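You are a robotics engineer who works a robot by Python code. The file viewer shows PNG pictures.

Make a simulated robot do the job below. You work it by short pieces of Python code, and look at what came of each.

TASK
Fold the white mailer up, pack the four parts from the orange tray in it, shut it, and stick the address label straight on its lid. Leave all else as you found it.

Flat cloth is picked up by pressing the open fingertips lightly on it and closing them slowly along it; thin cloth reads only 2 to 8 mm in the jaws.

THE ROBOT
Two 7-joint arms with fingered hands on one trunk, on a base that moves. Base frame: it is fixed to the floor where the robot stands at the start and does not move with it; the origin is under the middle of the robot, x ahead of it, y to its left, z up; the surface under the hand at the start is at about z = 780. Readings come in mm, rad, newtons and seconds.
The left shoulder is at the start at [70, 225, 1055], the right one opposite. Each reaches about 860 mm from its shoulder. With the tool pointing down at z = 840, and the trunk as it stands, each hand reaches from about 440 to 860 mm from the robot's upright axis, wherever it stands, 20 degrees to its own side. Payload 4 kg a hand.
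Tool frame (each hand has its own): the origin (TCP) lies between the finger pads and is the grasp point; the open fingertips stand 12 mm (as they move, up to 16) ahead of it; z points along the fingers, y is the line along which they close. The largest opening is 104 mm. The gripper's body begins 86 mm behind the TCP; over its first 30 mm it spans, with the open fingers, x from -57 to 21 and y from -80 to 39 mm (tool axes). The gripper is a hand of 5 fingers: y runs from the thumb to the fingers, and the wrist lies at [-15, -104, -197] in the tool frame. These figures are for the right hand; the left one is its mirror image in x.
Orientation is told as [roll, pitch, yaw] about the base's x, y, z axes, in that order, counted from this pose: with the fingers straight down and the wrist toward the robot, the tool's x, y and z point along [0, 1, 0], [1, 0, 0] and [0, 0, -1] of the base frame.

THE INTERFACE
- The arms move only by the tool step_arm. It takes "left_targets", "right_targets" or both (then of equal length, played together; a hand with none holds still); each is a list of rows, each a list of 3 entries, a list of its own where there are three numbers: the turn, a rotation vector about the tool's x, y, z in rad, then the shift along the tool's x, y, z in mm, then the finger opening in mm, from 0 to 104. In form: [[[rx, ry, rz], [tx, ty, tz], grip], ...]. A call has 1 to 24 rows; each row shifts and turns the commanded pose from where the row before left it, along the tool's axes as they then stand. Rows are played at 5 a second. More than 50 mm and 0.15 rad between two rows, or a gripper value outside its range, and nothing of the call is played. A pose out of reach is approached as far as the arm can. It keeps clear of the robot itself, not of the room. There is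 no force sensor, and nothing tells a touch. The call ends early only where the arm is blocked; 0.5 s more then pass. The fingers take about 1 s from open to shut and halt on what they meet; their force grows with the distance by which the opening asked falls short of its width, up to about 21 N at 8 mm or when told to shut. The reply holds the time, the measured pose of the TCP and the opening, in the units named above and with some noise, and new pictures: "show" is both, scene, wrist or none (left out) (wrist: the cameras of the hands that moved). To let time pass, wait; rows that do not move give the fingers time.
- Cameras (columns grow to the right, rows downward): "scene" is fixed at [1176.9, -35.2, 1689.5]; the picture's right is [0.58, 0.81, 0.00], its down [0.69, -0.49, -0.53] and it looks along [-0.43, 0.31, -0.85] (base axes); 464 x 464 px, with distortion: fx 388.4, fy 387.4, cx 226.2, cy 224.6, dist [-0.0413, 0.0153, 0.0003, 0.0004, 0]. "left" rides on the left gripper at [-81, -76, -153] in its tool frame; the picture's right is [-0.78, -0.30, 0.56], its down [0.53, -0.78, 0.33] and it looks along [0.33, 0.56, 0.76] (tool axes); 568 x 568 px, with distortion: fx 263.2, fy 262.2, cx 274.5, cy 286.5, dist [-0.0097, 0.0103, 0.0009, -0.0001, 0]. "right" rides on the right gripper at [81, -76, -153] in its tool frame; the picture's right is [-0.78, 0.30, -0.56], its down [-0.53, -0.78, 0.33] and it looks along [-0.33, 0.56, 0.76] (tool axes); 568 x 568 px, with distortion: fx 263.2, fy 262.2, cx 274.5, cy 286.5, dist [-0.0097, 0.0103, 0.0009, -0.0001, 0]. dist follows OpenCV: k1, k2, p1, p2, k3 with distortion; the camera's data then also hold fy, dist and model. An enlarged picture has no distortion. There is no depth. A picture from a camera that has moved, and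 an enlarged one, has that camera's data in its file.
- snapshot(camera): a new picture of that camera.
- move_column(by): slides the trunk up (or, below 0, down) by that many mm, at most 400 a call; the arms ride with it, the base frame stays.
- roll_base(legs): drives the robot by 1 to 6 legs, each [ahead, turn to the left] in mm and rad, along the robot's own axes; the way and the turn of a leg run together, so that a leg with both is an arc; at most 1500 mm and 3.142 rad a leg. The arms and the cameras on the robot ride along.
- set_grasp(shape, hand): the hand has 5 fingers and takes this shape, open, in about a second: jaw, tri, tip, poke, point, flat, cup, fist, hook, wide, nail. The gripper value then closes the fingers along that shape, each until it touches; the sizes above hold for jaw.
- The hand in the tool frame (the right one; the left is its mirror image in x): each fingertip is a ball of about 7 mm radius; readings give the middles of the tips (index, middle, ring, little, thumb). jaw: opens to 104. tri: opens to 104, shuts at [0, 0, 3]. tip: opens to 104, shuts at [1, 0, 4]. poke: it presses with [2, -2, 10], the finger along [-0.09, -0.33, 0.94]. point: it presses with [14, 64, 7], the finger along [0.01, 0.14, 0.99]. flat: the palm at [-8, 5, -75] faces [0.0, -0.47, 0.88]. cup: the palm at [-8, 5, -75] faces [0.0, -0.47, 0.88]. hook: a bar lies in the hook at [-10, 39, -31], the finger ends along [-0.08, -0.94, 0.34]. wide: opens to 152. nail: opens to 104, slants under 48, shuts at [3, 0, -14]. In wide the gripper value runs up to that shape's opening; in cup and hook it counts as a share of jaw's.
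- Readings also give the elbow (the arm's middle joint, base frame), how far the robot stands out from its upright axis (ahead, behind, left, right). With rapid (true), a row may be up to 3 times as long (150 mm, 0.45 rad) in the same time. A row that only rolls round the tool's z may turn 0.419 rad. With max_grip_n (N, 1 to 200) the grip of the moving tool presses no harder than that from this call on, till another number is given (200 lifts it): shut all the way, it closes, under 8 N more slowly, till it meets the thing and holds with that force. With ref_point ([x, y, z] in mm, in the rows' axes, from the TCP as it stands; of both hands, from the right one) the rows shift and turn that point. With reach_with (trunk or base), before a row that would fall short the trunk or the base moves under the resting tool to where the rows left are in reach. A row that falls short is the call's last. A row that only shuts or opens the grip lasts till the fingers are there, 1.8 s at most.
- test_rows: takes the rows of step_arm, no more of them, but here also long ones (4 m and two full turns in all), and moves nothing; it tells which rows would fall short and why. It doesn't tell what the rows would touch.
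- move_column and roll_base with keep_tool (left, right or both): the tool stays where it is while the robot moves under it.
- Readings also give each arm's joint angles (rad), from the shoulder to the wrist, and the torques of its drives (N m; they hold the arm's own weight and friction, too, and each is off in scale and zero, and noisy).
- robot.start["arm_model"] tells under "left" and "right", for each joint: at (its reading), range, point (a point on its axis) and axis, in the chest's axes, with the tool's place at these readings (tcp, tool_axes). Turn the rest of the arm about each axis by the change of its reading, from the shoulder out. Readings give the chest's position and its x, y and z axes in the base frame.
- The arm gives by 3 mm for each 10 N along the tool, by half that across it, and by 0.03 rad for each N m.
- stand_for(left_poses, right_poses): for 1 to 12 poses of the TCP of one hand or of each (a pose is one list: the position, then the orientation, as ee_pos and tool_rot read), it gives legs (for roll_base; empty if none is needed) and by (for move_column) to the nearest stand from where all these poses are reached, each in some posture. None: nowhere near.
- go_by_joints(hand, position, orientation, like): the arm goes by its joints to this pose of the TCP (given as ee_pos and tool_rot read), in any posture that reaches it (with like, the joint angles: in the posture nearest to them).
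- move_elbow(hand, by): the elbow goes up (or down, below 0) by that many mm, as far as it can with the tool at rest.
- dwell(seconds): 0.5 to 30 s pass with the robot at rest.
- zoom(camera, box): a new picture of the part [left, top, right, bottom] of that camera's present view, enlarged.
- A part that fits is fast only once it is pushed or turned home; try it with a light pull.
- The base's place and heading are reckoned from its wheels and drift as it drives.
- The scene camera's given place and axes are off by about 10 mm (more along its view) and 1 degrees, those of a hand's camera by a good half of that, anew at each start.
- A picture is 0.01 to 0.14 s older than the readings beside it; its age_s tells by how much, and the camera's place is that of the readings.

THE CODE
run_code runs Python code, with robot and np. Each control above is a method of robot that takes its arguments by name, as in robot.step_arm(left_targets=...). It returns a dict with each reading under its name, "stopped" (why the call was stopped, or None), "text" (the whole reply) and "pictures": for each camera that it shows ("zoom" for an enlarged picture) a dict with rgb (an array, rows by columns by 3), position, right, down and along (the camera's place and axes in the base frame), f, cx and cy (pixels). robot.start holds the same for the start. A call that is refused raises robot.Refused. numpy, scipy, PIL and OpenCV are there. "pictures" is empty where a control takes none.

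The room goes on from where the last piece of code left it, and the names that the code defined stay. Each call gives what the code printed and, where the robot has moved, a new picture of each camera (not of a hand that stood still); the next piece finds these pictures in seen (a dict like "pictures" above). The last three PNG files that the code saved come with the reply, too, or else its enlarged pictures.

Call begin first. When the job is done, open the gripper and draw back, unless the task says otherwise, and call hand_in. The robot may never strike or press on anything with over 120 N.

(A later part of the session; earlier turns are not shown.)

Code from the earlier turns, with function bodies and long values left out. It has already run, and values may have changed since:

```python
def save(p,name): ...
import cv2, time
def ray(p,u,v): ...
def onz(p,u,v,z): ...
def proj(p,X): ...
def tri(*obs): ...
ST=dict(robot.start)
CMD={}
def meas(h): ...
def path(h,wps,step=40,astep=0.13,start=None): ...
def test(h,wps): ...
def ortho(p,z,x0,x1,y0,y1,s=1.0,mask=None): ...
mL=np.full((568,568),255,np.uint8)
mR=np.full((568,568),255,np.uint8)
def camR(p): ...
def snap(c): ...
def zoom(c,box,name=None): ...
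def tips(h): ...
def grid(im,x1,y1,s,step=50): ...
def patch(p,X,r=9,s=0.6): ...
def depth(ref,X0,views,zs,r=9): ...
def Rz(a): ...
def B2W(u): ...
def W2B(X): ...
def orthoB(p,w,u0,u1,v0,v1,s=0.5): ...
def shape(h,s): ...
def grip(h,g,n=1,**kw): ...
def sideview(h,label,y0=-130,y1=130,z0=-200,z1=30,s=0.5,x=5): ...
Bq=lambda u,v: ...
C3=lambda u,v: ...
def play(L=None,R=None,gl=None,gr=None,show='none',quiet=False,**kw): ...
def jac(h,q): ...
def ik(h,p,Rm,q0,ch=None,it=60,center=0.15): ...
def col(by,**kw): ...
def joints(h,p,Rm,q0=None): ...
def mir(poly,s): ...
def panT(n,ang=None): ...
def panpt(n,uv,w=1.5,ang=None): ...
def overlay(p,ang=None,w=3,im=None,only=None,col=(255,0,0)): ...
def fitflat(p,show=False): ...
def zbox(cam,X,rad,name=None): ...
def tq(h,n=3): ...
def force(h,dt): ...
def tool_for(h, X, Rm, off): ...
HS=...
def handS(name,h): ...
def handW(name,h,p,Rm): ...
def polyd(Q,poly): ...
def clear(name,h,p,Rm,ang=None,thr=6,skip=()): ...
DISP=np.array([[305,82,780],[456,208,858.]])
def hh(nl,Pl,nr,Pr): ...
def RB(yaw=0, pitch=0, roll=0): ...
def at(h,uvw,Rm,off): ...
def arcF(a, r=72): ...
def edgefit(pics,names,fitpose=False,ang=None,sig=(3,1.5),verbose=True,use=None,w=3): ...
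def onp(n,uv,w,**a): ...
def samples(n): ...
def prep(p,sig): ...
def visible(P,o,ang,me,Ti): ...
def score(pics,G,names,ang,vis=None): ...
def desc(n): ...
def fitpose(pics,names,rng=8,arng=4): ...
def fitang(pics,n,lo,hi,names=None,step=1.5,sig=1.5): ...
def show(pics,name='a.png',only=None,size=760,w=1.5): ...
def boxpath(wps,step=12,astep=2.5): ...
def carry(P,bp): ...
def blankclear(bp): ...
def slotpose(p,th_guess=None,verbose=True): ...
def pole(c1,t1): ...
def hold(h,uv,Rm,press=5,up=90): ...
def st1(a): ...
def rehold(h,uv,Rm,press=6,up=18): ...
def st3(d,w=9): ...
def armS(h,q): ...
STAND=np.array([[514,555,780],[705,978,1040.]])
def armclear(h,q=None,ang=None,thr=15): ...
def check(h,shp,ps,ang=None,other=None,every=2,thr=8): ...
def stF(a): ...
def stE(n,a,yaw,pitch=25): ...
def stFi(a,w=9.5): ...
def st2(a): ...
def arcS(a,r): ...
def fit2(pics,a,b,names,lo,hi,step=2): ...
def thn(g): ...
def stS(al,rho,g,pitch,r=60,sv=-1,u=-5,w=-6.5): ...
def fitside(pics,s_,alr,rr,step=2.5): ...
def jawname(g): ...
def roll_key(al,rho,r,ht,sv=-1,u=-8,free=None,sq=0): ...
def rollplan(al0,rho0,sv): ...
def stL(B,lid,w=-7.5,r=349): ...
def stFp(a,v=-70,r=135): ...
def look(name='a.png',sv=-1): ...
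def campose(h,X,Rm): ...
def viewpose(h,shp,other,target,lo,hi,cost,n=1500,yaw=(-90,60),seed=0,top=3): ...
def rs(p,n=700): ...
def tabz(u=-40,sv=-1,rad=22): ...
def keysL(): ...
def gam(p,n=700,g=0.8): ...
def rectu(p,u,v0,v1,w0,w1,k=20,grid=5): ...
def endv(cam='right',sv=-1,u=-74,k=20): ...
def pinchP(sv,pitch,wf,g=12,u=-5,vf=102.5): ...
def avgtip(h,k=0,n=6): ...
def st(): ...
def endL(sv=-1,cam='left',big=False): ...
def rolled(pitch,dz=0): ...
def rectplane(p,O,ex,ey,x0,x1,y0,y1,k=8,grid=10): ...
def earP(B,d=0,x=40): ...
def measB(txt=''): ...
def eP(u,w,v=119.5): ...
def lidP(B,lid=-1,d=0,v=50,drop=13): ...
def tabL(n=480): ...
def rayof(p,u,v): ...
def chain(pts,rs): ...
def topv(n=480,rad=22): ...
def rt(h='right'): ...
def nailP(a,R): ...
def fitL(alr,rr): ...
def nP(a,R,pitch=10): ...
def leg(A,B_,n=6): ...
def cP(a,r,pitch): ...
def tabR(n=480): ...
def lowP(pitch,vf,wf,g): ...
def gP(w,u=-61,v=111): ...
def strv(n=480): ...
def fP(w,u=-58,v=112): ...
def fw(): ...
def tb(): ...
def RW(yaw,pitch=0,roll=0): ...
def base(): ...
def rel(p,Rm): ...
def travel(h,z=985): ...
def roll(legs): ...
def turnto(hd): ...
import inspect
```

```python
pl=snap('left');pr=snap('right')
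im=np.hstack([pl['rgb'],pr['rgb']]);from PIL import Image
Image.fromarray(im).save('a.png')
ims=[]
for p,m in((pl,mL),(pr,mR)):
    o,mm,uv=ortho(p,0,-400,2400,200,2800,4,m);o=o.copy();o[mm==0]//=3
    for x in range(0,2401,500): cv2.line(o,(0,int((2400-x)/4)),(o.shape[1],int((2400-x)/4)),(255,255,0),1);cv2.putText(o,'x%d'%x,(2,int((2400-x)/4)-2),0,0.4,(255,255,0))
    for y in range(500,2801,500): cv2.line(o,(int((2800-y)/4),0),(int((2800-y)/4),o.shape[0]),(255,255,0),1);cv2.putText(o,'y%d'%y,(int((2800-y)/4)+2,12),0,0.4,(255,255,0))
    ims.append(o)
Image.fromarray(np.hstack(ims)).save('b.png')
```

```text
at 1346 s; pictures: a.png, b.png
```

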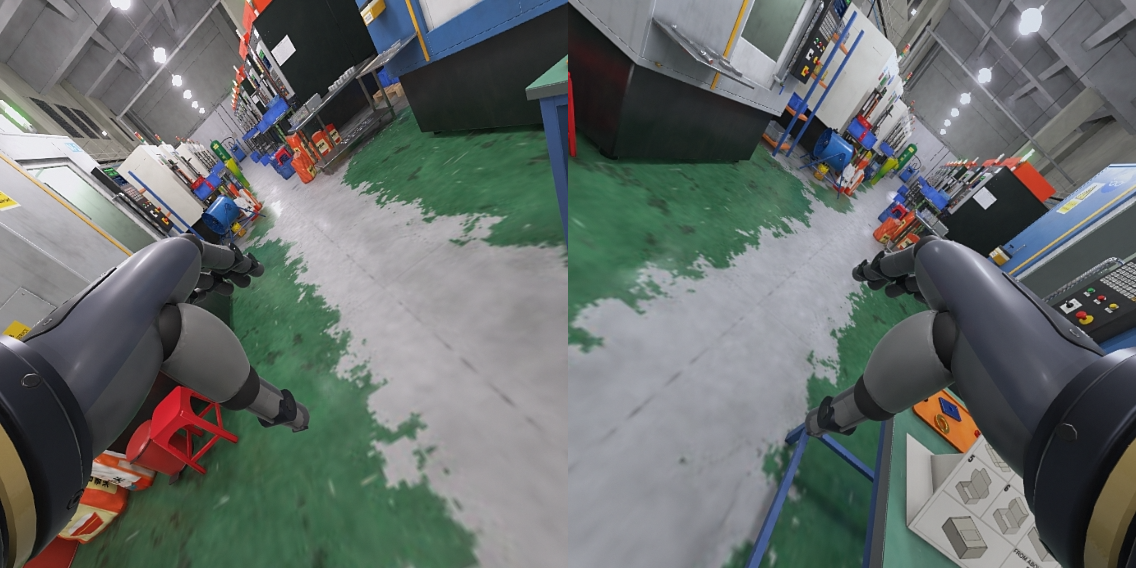

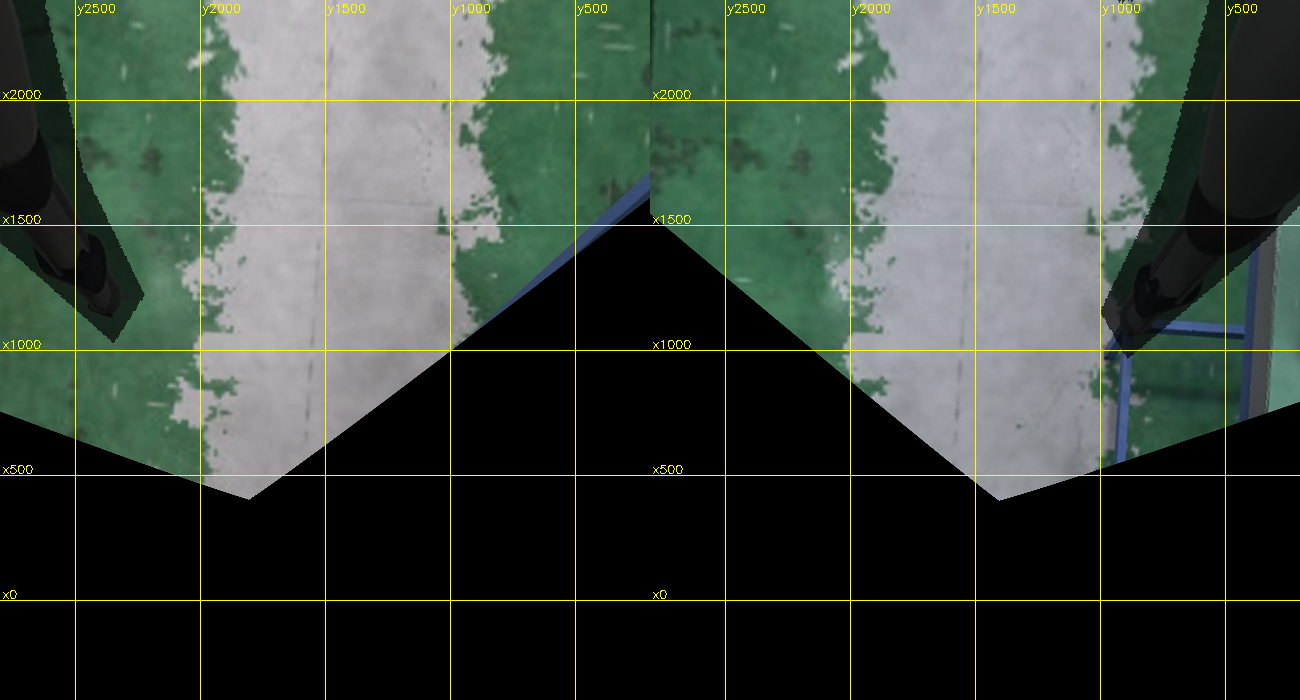

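```python
r=roll([[0,0.012],[1480,0]])
b,h=base();print(b,h)
r=roll([turnto(-90)])
pl=snap('left');pr=snap('right')
im=np.hstack([pl['rgb'],pr['rgb']])
Image.fromarray(im).save('a.png')
def floorview(pl,pr,x0,x1,y0,y1,s,z=0,name='b.png',st=500):
    ims=[]
    for p,m in((pl,mL),(pr,mR)):
        o,mm,uv=ortho(p,z,x0,x1,y0,y1,s,m);o=o.copy();o[mm==0]//=3
        for x in range(int(np.ceil(x0/st)*st),int(x1)+1,st): cv2.line(o,(0,int((x1-x)/s)),(o.shape[1],int((x1-x)/s)),(255,255,0),1);cv2.putText(o,'x%d'%x,(2,int((x1-x)/s)-2),0,0.4,(255,255,0))
        for y in range(int(np.ceil(y0/st)*st),int(y1)+1,st): cv2.line(o,(int((y1-y)/s),0),(int((y1-y)/s),o.shape[0]),(255,255,0),1);cv2.putText(o,'y%d'%y,(int((y1-y)/s)+2,12),0,0.4,(255,255,0))
        ims.append(o)
    Image.fromarray(np.hstack(ims)).save(name)
floorview(pl,pr,400,2400,-400,1800,3)
```

```text
[1393.1, 1618.7, 0.025] None []
[1393.1 1618.7    0. ] 0.025
[1393.5, 1621.7, -1.565] None []
at 1363 s; pictures: scene, right, left, a.png, b.png
```

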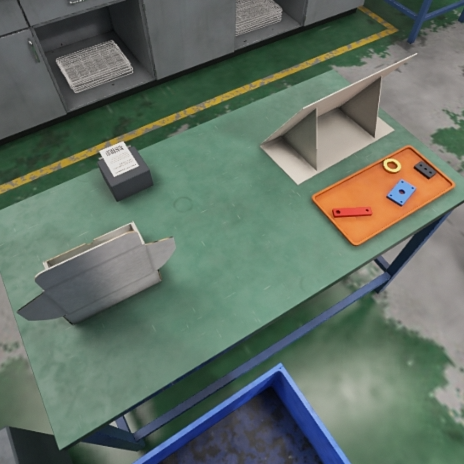

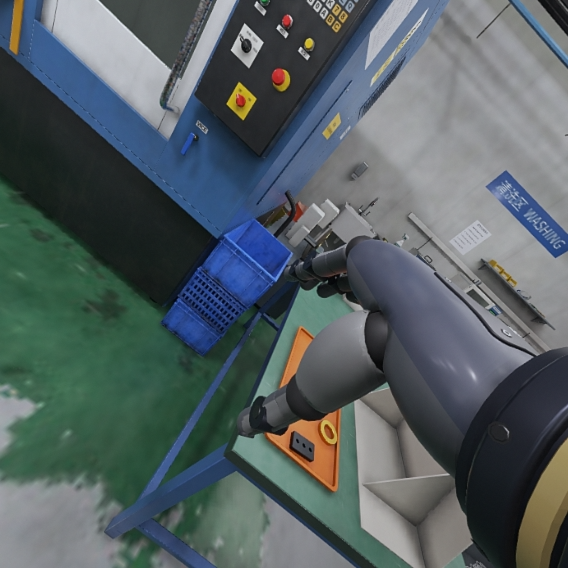

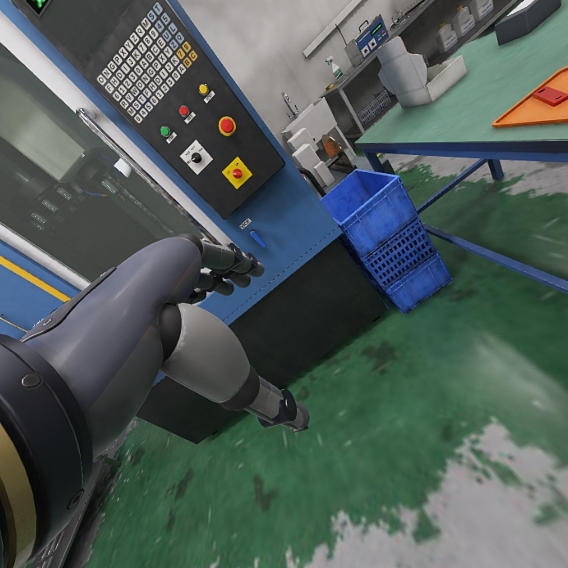

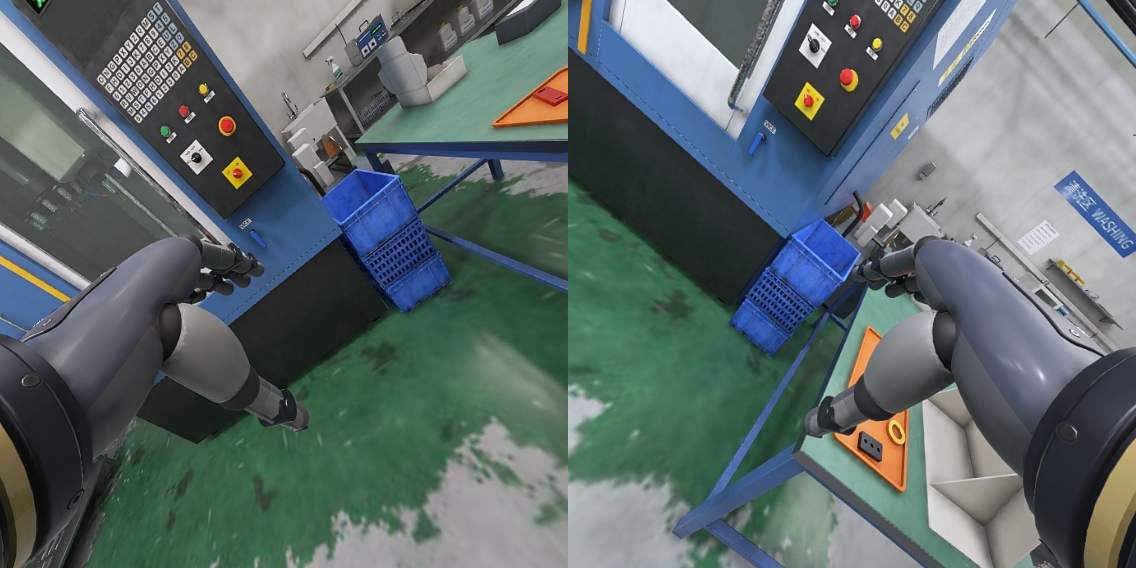

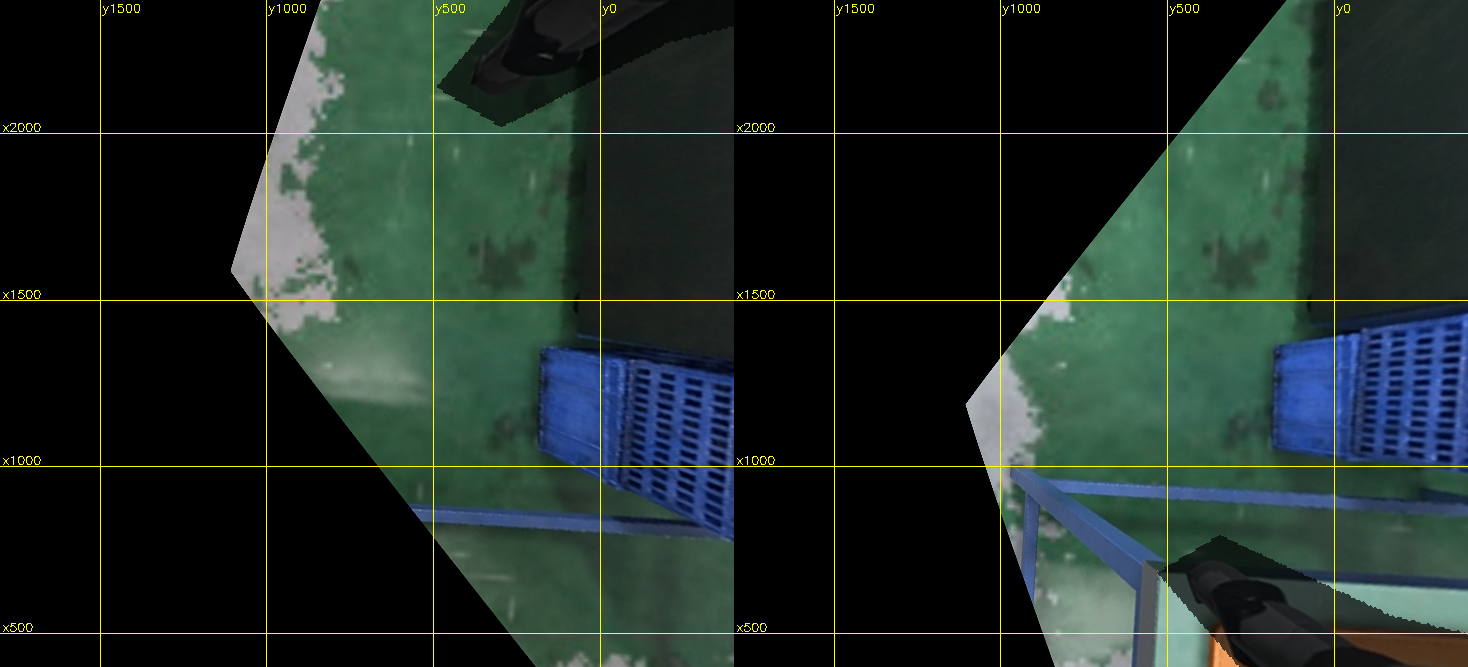

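```python
print('estop',tri((pl,228,126),(pr,280,77)))
print('yellow sw',tri((pl,237,174),(pr,241,101)))
print('white sw',tri((pl,196,158),(pr,246,45)))
print('panel low R',tri((pl,284,165),(pr,262,157)))
print('panel low L',tri((pl,224,219),(pr,195,95)))
print('vice lever',tri((pl,252,234),(pr,194,137)))
print('crate corner',tri((pl,321,201),(pr,220,234)),tri((pl,341,223),(pr,236,240)))
print('black',onz(pr,303,445,793),'ring',onz(pr,329,431,792),'red',onz(pl,549,95,792))
```

```text
estop (array([1488.9,  308.8, 1260.2]), [2.1, 2.1])
yellow sw (array([1562.2,  271.4, 1139.1]), [0.6, 0.6])
white sw (array([1629.1,  274.8, 1260.3]), [0.4, 0.4])
panel low R (array([1413.6,  242. , 1049.4]), [1.9, 1.9])
panel low L (array([1705.7,  253.9, 1054.8]), [1.7, 1.7])
vice lever (array([1674.2,  185.7,  924.8]), [0.6, 0.6])
crate corner (array([1375.7,  347.8,  827.5]), [62.4, 62.4]) (array([1325.9,   32. ,  625.9]), [7.5, 7.5])
black [880.6 903.  793. ] ring [807.4 826.1 792. ] red [862.9 606.4 792. ]
at 1363 s; pictures: none, as the robot has not moved
```

```python
MACH=np.array([[1380,-500,0],[2500,320,2000.]])
r=roll([[570,0]])
r=roll([turnto(-157)])
print(ST['stands out'],ST['left_elbow'],ST['right_elbow'])
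pl=snap('left');pr=snap('right')
floorview(pl,pr,700,1100,480,1060,0.8,z=792,st=100)
```

```text
[1395.8, 1038.2, -1.56] None []
[1394.1, 1037.3, -2.752] None []
[588.0, 270.0, 495.0, 497.0] [1436.4, 600.9, 1070.5] [1112.7, 1376.6, 1075.8]
at 1373 s; pictures: scene, right, left, b.png
```

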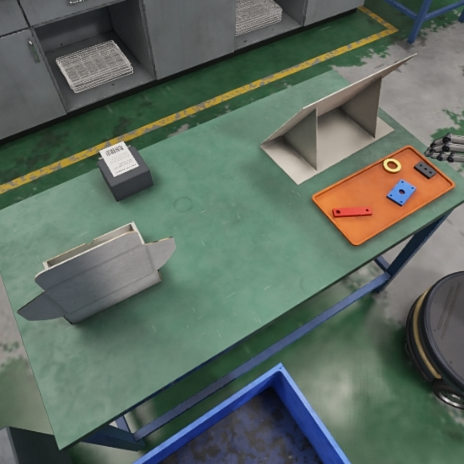

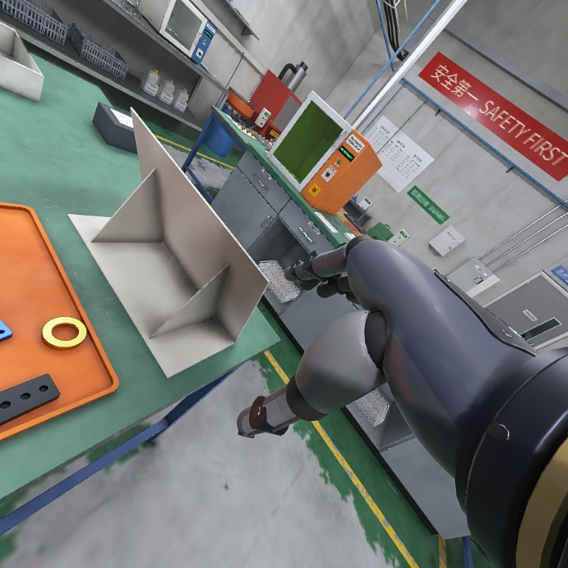

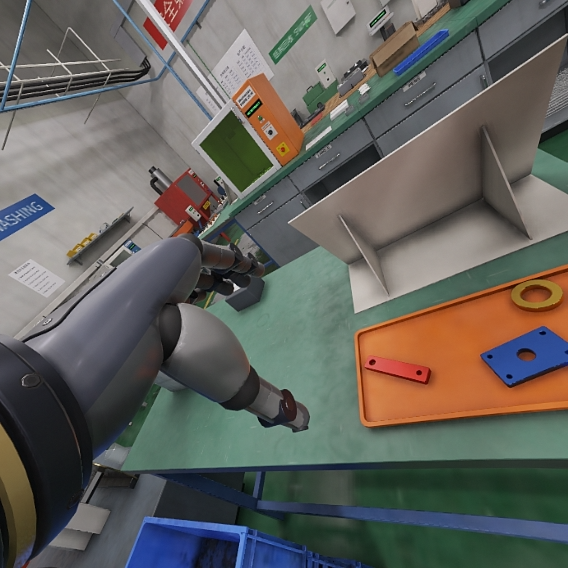

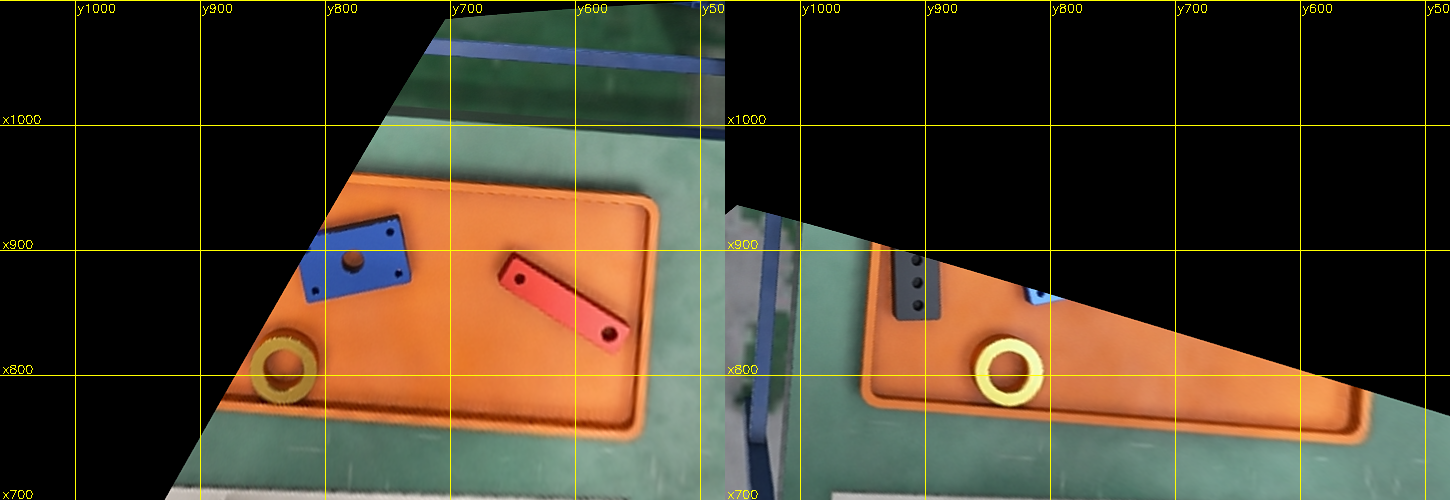

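```python
col(-130)
print(meas('left'),meas('right'))
print(ST['left_joint angles'],ST['right_joint angles'])
PL=(np.array([880,600,930.]),RW(170,10));PR=(np.array([880,960,930.]),RW(200,10))
for h,P in(('left',PL),('right',PR)):
    q,e,mg,el=ik(h,*P,ST[h+'_joint angles']);print(h,q,e,mg,el)
    print(test(h,[P]))
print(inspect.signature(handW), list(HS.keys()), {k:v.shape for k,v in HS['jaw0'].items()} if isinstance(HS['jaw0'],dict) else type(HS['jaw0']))
```

```text
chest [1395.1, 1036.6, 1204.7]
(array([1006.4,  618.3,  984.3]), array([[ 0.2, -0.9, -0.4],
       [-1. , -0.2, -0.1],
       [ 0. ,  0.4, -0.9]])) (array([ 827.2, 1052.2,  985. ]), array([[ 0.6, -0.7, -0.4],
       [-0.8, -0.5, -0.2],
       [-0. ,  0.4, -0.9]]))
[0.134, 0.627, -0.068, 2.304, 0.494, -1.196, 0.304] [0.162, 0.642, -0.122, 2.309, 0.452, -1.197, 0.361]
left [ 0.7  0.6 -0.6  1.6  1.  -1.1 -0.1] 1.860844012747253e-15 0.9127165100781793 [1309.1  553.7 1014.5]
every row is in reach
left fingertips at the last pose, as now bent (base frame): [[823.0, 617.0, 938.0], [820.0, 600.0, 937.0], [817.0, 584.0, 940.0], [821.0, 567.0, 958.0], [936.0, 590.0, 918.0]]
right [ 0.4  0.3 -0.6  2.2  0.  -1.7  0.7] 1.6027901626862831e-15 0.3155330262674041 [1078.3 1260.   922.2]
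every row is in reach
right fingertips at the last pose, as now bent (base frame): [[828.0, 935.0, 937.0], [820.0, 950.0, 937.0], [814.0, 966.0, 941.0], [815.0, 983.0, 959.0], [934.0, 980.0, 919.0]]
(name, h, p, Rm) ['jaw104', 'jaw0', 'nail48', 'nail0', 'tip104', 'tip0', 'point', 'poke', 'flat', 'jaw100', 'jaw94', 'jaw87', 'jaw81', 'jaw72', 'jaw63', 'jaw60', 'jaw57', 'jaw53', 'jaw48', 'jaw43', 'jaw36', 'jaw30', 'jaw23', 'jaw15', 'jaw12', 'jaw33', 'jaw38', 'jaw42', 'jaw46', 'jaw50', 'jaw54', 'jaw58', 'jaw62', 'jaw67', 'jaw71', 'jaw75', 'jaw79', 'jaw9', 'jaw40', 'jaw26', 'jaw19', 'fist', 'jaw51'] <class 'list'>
at 1379 s; pictures: scene, right, left
```

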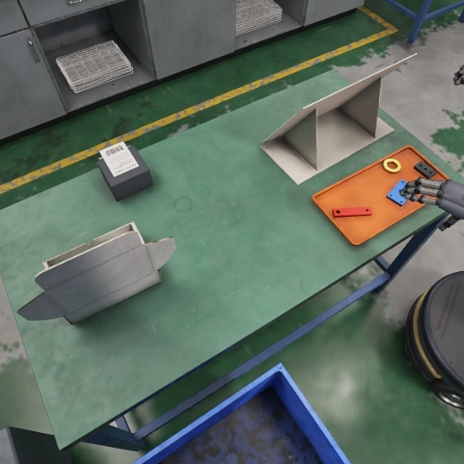

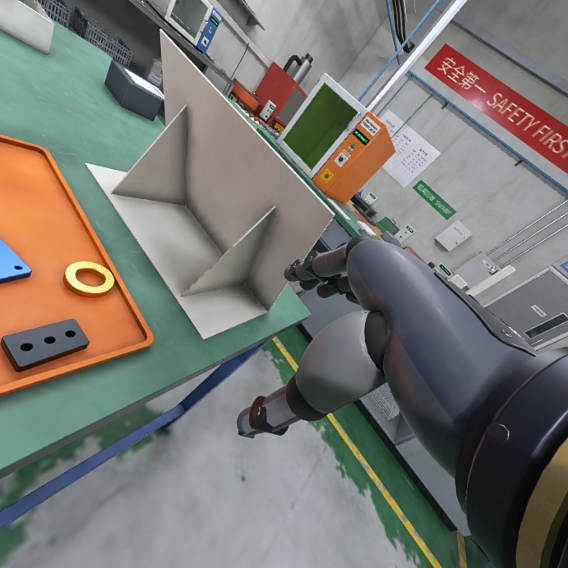

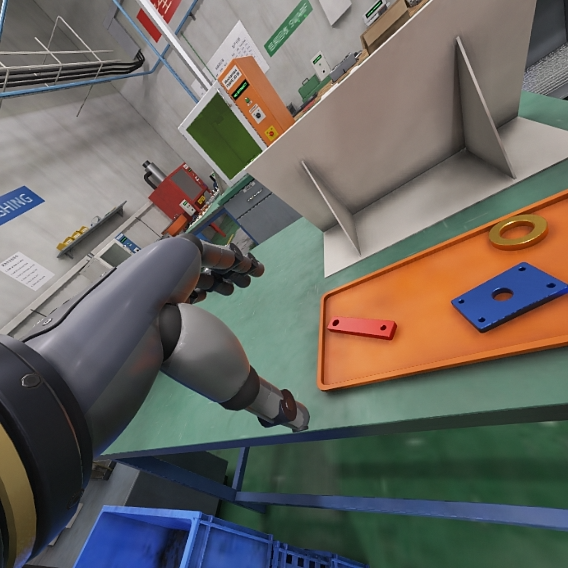

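```python
zl1=zbox('left',[862,608,790],75);zl2=zbox('left',[855,805,790],100);zr1=zbox('right',[845,870,790],90)
print(zl1['rgb'].shape)
Image.fromarray(np.hstack([gam(zl1,'t.png') if False else zl1['rgb'],zl2['rgb'],zr1['rgb']])).save('a.png')
```

```text
(568, 568, 3)
at 1383 s; pictures: a.png
```

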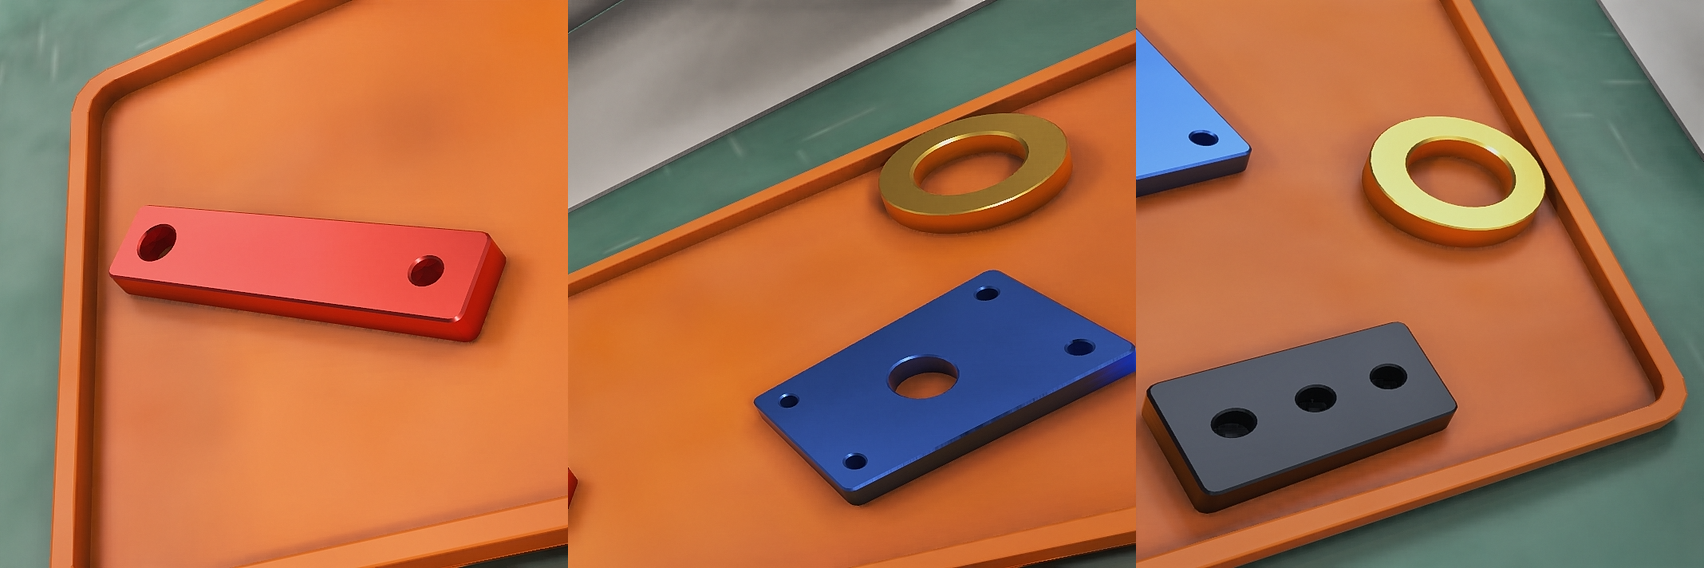

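```python
print('blue hole',tri((zl2,419,293),(zr1,67,138)))
print('ring c',tri((zl2,407,164),(zr1,322,172)))
def thick(p,top,bot,z):
    A=onz(p,*top,z);o,d=ray(p,*bot)
    # closest point on the ray to the vertical through A
    t=((A-o)[:2]@d[:2])/(d[:2]@d[:2]);B=o+t*d;return A.round(1),round(A[2]-B[2],1),round(float(np.linalg.norm((A-B)[:2])),1)
print('red',thick(zl1,(459,318),(472,342),793),thick(zl1,(112,273),(126,294),793))
print('blue',thick(zl2,(281,488),(288,506),791))
print('black',thick(zr1,(75,490),(66,513),795))
print('ring',thick(zr1,(305,226),(299,246),791),thick(zl2,(385,212),(393,231),791))
for z in(791,793):
    print(z,'red',[onz(zl1,*a,z)[:2].round(1) for a in[(144,205),(490,232),(460,322),(108,274)]])
    print(z,'blue',[onz(zl2,*a,z)[:2].round(1) for a in[(183,399),(424,267),(572,345),(281,492)]],onz(zl2,355,376,z))
    print(z,'black',[onz(zr1,*a,z)[:2].round(1) for a in[(9,384),(269,319),(324,410),(70,497)]],onz(zr1,179,398,z))
```

```text
blue hole (array([866.3, 808.3, 794.6]), [0.6, 0.6])
ring c (array([805.7, 834.8, 795.8]), [1.2, 1.2])
red (array([892.2, 649.6, 793. ]), np.float64(9.3), 1.2) (array([835.6, 558.2, 793. ]), np.float64(9.5), 1.4)
blue (array([920.4, 743.4, 791. ]), np.float64(10.6), 0.5)
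black (array([901.9, 923.2, 795. ]), np.float64(12.2), 0.2)
ring (array([816.9, 852.6, 791. ]), np.float64(10.9), 0.9) (array([821.3, 820.3, 791. ]), np.float64(10.5), 0.5)
791 red [array([812.7, 569.5]), array([869.6, 661.7]), array([891.8, 649. ]), array([833.4, 555.7])]
791 blue [array([870.8, 732. ]), array([853.7, 816. ]), array([903.8, 827. ]), array([921.8, 742.8])] [887.7 779.5 791. ]
791 black [array([902.4, 886.4]), array([841.8, 885.5]), array([841.8, 921.7]), array([902.2, 922.8])] [872.3 904.  791. ]
793 red [array([814.8, 570.6]), array([871.3, 662.2]), array([893.4, 649.5]), array([835.4, 556.9])]
793 blue [array([872.6, 731.9]), array([855.5, 815.4]), array([905.3, 826.4]), array([923.2, 742.7])] [889.3 779.2 793. ]
793 black [array([903. , 887.6]), array([842.7, 886.6]), array([842.7, 922.6]), array([902.8, 923.7])] [873. 905. 793.]
at 1383 s; pictures: none, as the robot has not moved
```

```python
print(type(HS['jaw0'][0]),len(HS['jaw0']))
for k in ['jaw0','jaw26','jaw36','jaw43','jaw50','jaw54','jaw62','jaw71','jaw79','jaw104']:
    H=handW(k,'right',np.zeros(3),np.eye(3))
    if k=='jaw0': print({n:v.shape for n,v in H.items()})
    print(k,{n:v[np.argmax(v[:,2]+v[:,3])].round(1).tolist() for n,v in H.items() if (v[:,2]+v[:,3]).max()>-20})
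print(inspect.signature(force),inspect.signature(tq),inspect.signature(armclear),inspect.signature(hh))
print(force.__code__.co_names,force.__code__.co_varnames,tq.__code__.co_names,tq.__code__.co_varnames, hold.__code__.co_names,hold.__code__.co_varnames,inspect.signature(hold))
```

```text
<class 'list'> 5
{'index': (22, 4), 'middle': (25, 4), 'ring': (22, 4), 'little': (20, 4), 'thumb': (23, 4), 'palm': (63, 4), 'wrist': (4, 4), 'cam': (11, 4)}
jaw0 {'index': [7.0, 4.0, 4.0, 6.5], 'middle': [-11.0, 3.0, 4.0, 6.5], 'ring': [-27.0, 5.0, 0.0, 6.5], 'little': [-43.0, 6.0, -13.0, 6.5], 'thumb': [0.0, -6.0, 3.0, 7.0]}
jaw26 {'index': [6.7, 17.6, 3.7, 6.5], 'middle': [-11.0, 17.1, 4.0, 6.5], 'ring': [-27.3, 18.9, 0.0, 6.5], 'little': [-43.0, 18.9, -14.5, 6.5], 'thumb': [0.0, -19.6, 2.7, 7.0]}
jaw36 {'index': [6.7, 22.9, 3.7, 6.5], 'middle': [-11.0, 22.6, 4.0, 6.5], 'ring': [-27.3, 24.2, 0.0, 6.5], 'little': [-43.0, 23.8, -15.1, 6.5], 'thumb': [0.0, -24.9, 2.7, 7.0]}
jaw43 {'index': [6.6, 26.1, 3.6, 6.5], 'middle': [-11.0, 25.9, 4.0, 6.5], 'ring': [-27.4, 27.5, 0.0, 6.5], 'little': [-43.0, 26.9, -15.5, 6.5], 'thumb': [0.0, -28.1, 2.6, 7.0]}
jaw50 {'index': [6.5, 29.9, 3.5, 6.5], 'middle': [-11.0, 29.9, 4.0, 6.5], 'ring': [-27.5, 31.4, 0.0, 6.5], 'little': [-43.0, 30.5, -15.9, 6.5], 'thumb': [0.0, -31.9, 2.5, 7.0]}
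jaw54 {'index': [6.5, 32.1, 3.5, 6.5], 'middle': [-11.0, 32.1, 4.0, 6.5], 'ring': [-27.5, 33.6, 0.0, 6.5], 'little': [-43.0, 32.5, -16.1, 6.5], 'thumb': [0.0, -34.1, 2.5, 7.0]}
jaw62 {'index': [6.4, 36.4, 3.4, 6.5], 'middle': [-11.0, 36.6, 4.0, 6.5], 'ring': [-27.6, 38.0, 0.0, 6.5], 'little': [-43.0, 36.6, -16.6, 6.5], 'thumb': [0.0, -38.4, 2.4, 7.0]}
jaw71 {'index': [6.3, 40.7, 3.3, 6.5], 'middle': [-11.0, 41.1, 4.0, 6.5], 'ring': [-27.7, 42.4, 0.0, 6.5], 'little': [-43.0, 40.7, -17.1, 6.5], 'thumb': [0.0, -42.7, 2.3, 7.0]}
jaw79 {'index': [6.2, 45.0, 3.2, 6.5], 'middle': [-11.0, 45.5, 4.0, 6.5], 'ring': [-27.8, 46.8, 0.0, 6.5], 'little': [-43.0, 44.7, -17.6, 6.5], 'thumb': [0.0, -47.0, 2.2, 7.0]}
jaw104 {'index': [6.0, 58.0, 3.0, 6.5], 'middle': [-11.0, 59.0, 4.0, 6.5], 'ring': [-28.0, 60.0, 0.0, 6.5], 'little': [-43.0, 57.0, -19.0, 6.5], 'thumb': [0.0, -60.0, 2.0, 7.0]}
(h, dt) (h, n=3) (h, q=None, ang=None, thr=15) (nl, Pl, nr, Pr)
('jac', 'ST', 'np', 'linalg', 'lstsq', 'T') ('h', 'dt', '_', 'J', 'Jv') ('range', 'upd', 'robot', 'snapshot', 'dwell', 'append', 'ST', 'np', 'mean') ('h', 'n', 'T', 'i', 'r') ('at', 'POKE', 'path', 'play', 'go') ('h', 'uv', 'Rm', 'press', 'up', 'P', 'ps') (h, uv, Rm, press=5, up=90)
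at 1383 s; pictures: none, as the robot has not moved
```

```python
TIPD={}
for s in ['tri','tip','jaw']:
    shape('right',s)
    for g in [104,76,64,52,40,26]:
        grip('right',g,quiet=True)
        TIPD[s,g]=np.array(ST['right_fingertips']);print(s,g,ST['right_grip_width'],ST['right_fingertips'])
grip('right',104,quiet=True)
```

```text
tri 104 94.6 [[9.6, 57.9, 2.7], [-8.7, 59.0, 4.4], [-24.6, -7.6, -54.5], [-36.8, -9.1, -62.3], [0.4, -59.0, 1.0]]
tri 76 74.5 [[9.2, 44.7, 3.6], [-8.1, 44.7, 3.8], [-24.6, -7.6, -54.5], [-36.0, -8.2, -62.3], [0.0, -45.7, 3.3]]
tri 64 63.1 [[8.7, 38.7, 4.5], [-8.1, 38.8, 3.4], [-24.6, -7.6, -54.5], [-36.0, -8.2, -62.3], [0.1, -38.6, 3.5]]
tri 52 51.1 [[9.0, 33.0, 4.0], [-8.0, 33.0, 4.1], [-24.6, -7.6, -54.5], [-36.7, -8.4, -62.5], [-0.1, -33.6, 2.7]]
tri 40 39.8 [[9.3, 27.2, 4.2], [-8.7, 27.1, 2.6], [-24.6, -7.6, -54.5], [-35.8, -8.1, -62.1], [-0.1, -27.1, 2.4]]
tri 26 24.8 [[9.1, 18.7, 4.0], [-8.6, 19.9, 3.8], [-24.6, -7.6, -54.5], [-35.8, -8.1, -62.1], [-0.2, -20.3, 3.2]]
tip 104 99.2 [[-0.7, 59.4, 1.6], [-8.6, -3.1, -47.5], [-24.6, -7.6, -54.5], [-35.8, -8.1, -62.1], [-0.6, -59.9, 2.5]]
tip 76 74.0 [[-0.6, 45.5, 4.8], [-7.8, -3.9, -47.9], [-24.6, -7.6, -54.5], [-35.8, -8.1, -62.1], [-0.1, -45.6, 3.1]]
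tip 64 63.4 [[-0.3, 37.9, 3.5], [-7.8, -3.9, -47.9], [-24.3, -7.3, -55.9], [-35.8, -8.1, -62.1], [-0.9, -38.0, 3.4]]
tip 52 48.2 [[0.1, 31.5, 4.3], [-9.4, -3.9, -46.5], [-24.3, -7.3, -55.9], [-35.8, -8.1, -62.1], [-0.3, -32.4, 2.5]]
tip 40 37.5 [[-0.2, 26.9, 4.1], [-9.4, -3.9, -46.5], [-25.0, -6.3, -54.9], [-36.7, -7.9, -62.0], [-0.2, -27.0, 3.1]]
tip 26 24.4 [[0.0, 19.8, 4.9], [-9.4, -3.1, -46.7], [-25.0, -6.3, -54.9], [-36.1, -7.6, -62.0], [-0.1, -20.7, 3.2]]
jaw 104 98.0 [[6.5, 56.8, 3.2], [-10.2, 58.9, 4.3], [-26.6, 59.2, 0.3], [-43.1, 57.3, -18.7], [-0.3, -58.8, 2.0]]
jaw 76 75.7 [[6.2, 44.7, 4.4], [-11.2, 45.1, 4.5], [-27.1, 45.4, 0.9], [-41.9, 46.2, -14.1], [0.7, -45.9, 2.8]]
jaw 64 64.9 [[6.0, 39.0, 3.9], [-11.0, 39.3, 4.1], [-27.3, 39.6, -0.9], [-41.2, 37.1, -11.4], [-0.3, -39.6, 2.8]]
jaw 52 51.3 [[6.1, 31.7, 4.4], [-10.5, 33.2, 4.7], [-26.5, 34.6, -0.5], [-42.3, 35.8, -12.3], [0.4, -32.5, 3.1]]
jaw 40 39.1 [[6.1, 26.0, 4.4], [-11.6, 27.1, 4.0], [-26.7, 27.3, 0.4], [-43.0, 30.0, -12.0], [-0.2, -27.3, 2.9]]
jaw 26 25.7 [[6.3, 19.6, 3.4], [-11.2, 20.6, 3.9], [-27.0, 20.7, -0.3], [-43.0, 23.0, -12.4], [0.1, -19.8, 2.7]]
at 1415 s; pictures: scene, right
```

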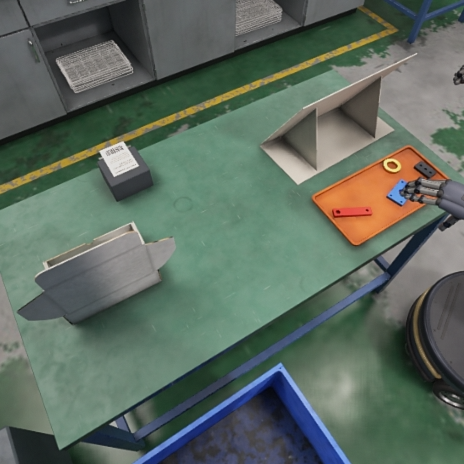

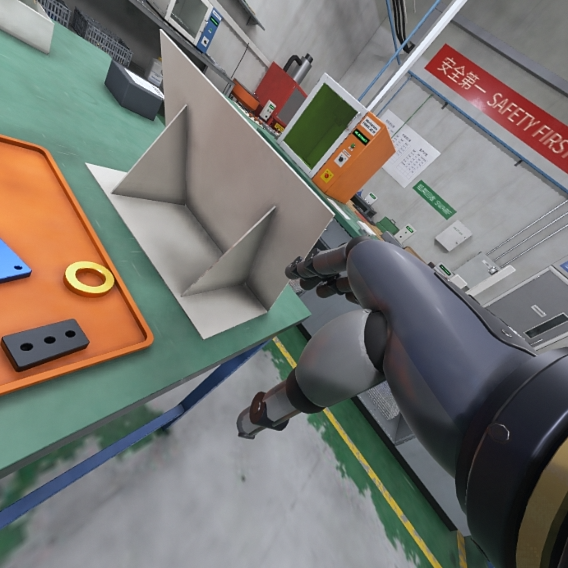

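```python
shape('left','tri');shape('right','tri')
RED=np.array([853.7,609.8]);BLK=np.array([873.2,905.6])
PL=(np.r_[RED,850],RW(148.3,1.2));PR=(np.r_[BLK,850],RW(181,0.8))
for h,P in(('left',PL),('right',PR)):
    for z in(850,795):
        q,e,mg,el=ik(h,np.r_[P[0][:2],z],P[1],ST[h+'_joint angles']);print(h,q,round(e,4),round(mg,2),el)
L=path('left',[(np.r_[RED,930],PL[1]),PL]);R=path('right',[(np.r_[BLK,930],PR[1]),PR])
print(test('left',[(np.r_[RED,930],PL[1]),PL,(np.r_[RED,795],None)]));print(test('right',[(np.r_[BLK,930],PR[1]),PR,(np.r_[BLK,795],None)]))
```

```text
left [ 0.9  0.5 -0.7  1.1  1.3 -1.1 -0.7] 0.0 0.88 [1246.2  577.4 1031.1]
left [ 0.8  0.4 -0.7  1.   1.3 -1.  -0.8] 0.0 0.83 [1243.   594.5 1013.8]
right [ 0.4  0.  -0.6  1.8 -0.3 -1.7  0.9] 0.0 0.29 [1115.5 1164.1  905.2]
right [ 0.3  0.1 -0.6  1.7 -0.3 -1.6  1. ] 0.0 0.44 [1125.1 1181.3  898.7]
every row is in reach
left fingertips at the last pose, as now bent (base frame): [[807.0, 648.0, 794.0], [798.0, 634.0, 793.0], [847.0, 585.0, 850.0], [842.0, 574.0, 856.0], [903.0, 579.0, 792.0]]
every row is in reach
right fingertips at the last pose, as now bent (base frame): [[815.0, 896.0, 793.0], [814.0, 914.0, 792.0], [880.0, 931.0, 850.0], [882.0, 942.0, 857.0], [933.0, 907.0, 793.0]]
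at 1420 s; pictures: scene
```

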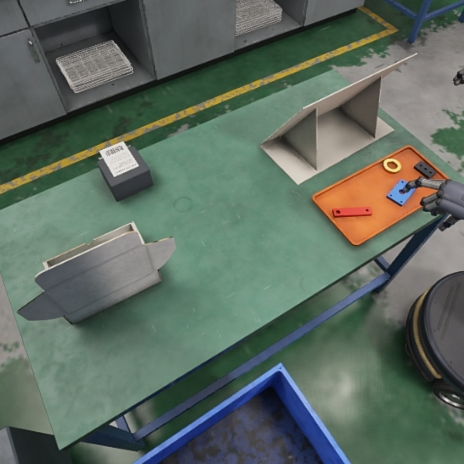

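```python
play(L=L,R=R,gl=46,gr=80)
def draw(p,pts,name=None,col=(0,255,0),r=3,im=None):
    im=p['rgb'].copy() if im is None else im
    for uv in proj(p,np.array(pts,float)): cv2.circle(im,(int(round(uv[0])),int(round(uv[1]))),r,col,1)
    if name: Image.fromarray(im).save(name)
    return im
zl=zbox('left',np.r_[RED,800],85);zr=zbox('right',np.r_[BLK,800],85)
redc=[[814.8,570.6,793.5],[871.3,662.2,793.5],[893.4,649.5,793.5],[835.4,556.9,793.5]]
blkc=[[903.3,888.2,796],[843.2,887.3,796],[843.2,923,796],[903,924,796]]
a=draw(zl,redc);b=draw(zr,blkc)
draw(zl,tips('left'),im=a,col=(255,255,0));draw(zr,tips('right'),im=b,col=(255,255,0))
Image.fromarray(np.hstack([a,b])).save('a.png')
```

```text
left pos [853.  611.4 848.6] err [-0.7  1.6 -1.4] aerr 0.002 grip 46.0 q [ 0.8  0.4 -0.5  1.1  1.1 -1.2 -0.7]
right pos [872.3 905.5 849.1] err [-0.9 -0.1 -0.9] aerr 0.004 grip 80.1 q [ 0.4  0.1 -0.7  1.8 -0.2 -1.7  1. ]
at 1425 s; pictures: scene, right, left, a.png
```

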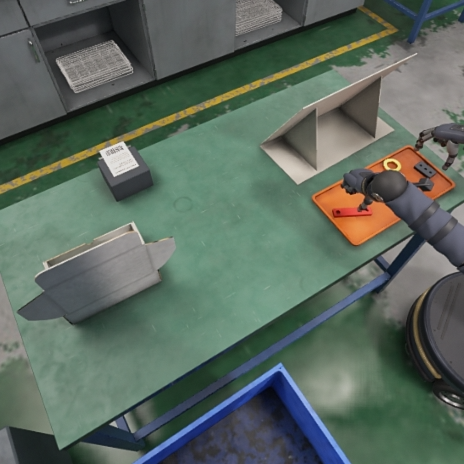

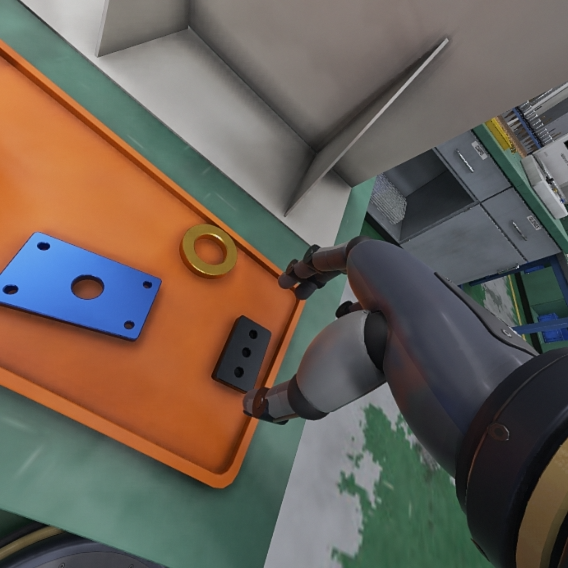

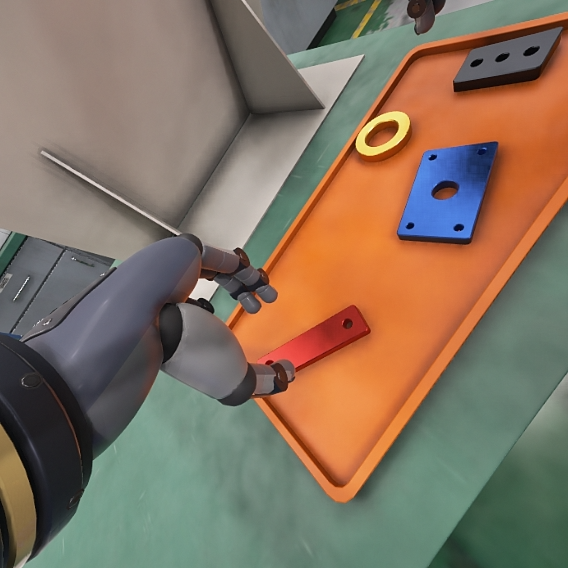

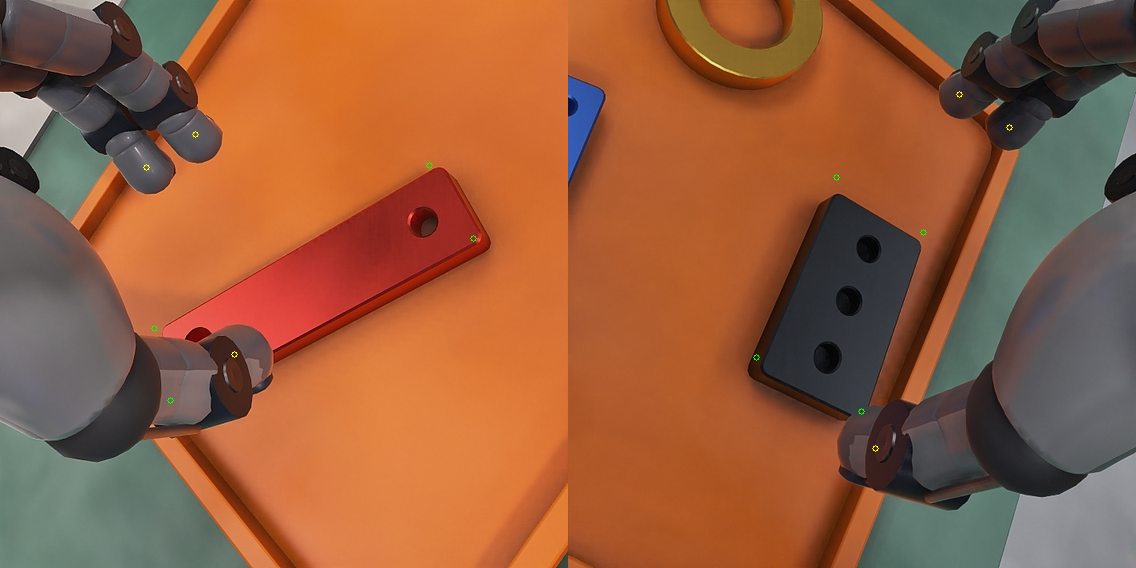

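```python
print('blk hole',tri((zr1,179,398),(zr,281,300)),onz(zr,281,300,796),onz(zr,281,300,795))
print([onz(zr,*a,795.5)[:2].round(1) for a in[(266,191),(355,240),(191,371)]],onz(zr,300,248,795.5),onz(zr,259,357,795.5))
print('red hole',tri((zl1,426,270),(zl,423,221)))
print([onz(zl,*a,793.5)[:2].round(1) for a in[(440,166),(486,240),(162,324)]])
pl=seen['left'];pr=seen['right']
print('blk L/R',tri((pl,503,57),(pr,246,352)),'blue',tri((pl,445,190),(pr,88,287)),'ring',tri((pl,383,134),(pr,209,249)))
```

```text
blk hole (array([875.5, 907.2, 796.9]), [1.0, 1.0]) [876.2 907.4 796. ] [875.8 907.8 795. ]
[array([847.4, 888.9]), array([845.3, 924.2]), array([906.1, 890.9])] [858.1 907.  795.5] [894.1 908.  795.5]
red hole (array([881.1, 646.9, 799.5]), [0.2, 0.2])
[array([874.5, 663.3]), array([896.7, 650.8]), array([816.9, 573.5])]
blk L/R (array([865.9, 917.6, 782.7]), [0.7, 0.7]) blue (array([883. , 783.2, 783.6]), [1.2, 1.2]) ring (array([795.4, 839.4, 784.2]), [0.2, 0.2])
at 1425 s; pictures: none, as the robot has not moved
```

```python
pl=snap('left');pr=snap('right')
print('blk L/R',tri((pl,503,57),(pr,246,352)),'blue',tri((pl,445,190),(pr,88,287)),'ring',tri((pl,383,134),(pr,209,249)))
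zl2b=zbox('left',[850,840,790],110);zr2b=zbox('right',[850,840,790],110)
Image.fromarray(np.hstack([zl2b['rgb'],zr2b['rgb']])).save('a.png')
```

```text
blk L/R (array([876.2, 908. , 793.3]), [0.9, 0.9]) blue (array([891.5, 779.8, 792.2]), [0.7, 0.7]) ring (array([808. , 833.8, 794.2]), [1.2, 1.2])
at 1425 s; pictures: a.png
```

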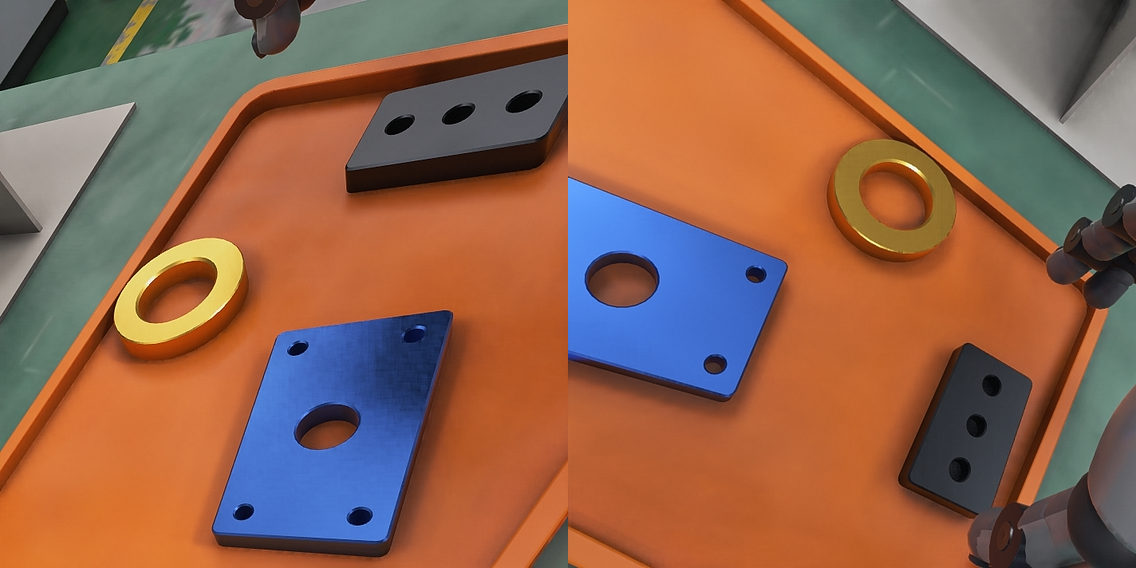

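```python
RED=np.array([856.7,611.0]);BLK=np.array([876.3,907.5])
play(L=path('left',[(np.r_[RED,806],None)],step=15),R=path('right',[(np.r_[BLK,806],None)],step=15))
play(L=path('left',[(np.r_[RED,801],None)],step=15),R=path('right',[(np.r_[BLK,801],None)],step=15),quiet=True)
t0={h:tq(h,4) for h in('left','right')}
for z in[799,797.5,796,794.5]:
    play(L=[(np.r_[RED,z],CMD['left'][1])],R=[(np.r_[BLK,z],CMD['right'][1])],quiet=True)
    print(z,[(h,meas(h)[0].round(1).tolist(),np.round(force(h,tq(h,4)-t0[h]),1).tolist()) for h in('left','right')])
zl=zbox('left',np.r_[RED,795],60);zr=zbox('right',np.r_[BLK,795],60)
Image.fromarray(np.hstack([zl['rgb'],zr['rgb']])).save('a.png')
```

```text
left pos [855.2 613.2 805.6] err [-1.5  2.2 -0.4] aerr 0.003 grip 45.9 q [ 0.8  0.4 -0.5  1.   1.1 -1.1 -0.8]
right pos [875.9 909.  805.3] err [-0.4  1.5 -0.7] aerr 0.004 grip 80.1 q [ 0.4  0.1 -0.7  1.8 -0.2 -1.6  1. ]
799 [('left', [855.4, 612.9, 799.3], [0.0, -0.1, -0.2]), ('right', [875.6, 907.6, 799.3], [-0.3, -0.3, -0.0])]
797.5 [('left', [855.5, 613.7, 796.4], [-0.4, 0.1, 0.1]), ('right', [875.2, 907.2, 799.4], [-0.2, -0.4, 0.0])]
796 [('left', [855.4, 613.4, 796.0], [0.1, 0.2, -2.3]), ('right', [875.1, 907.2, 797.0], [-0.5, -0.5, 0.7])]
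794.5 [('left', [855.7, 611.9, 796.7], [0.5, -0.7, -3.7]), ('right', [876.1, 906.8, 795.6], [-0.4, -0.2, -0.2])]
at 1450 s; pictures: scene, right, left, a.png
```

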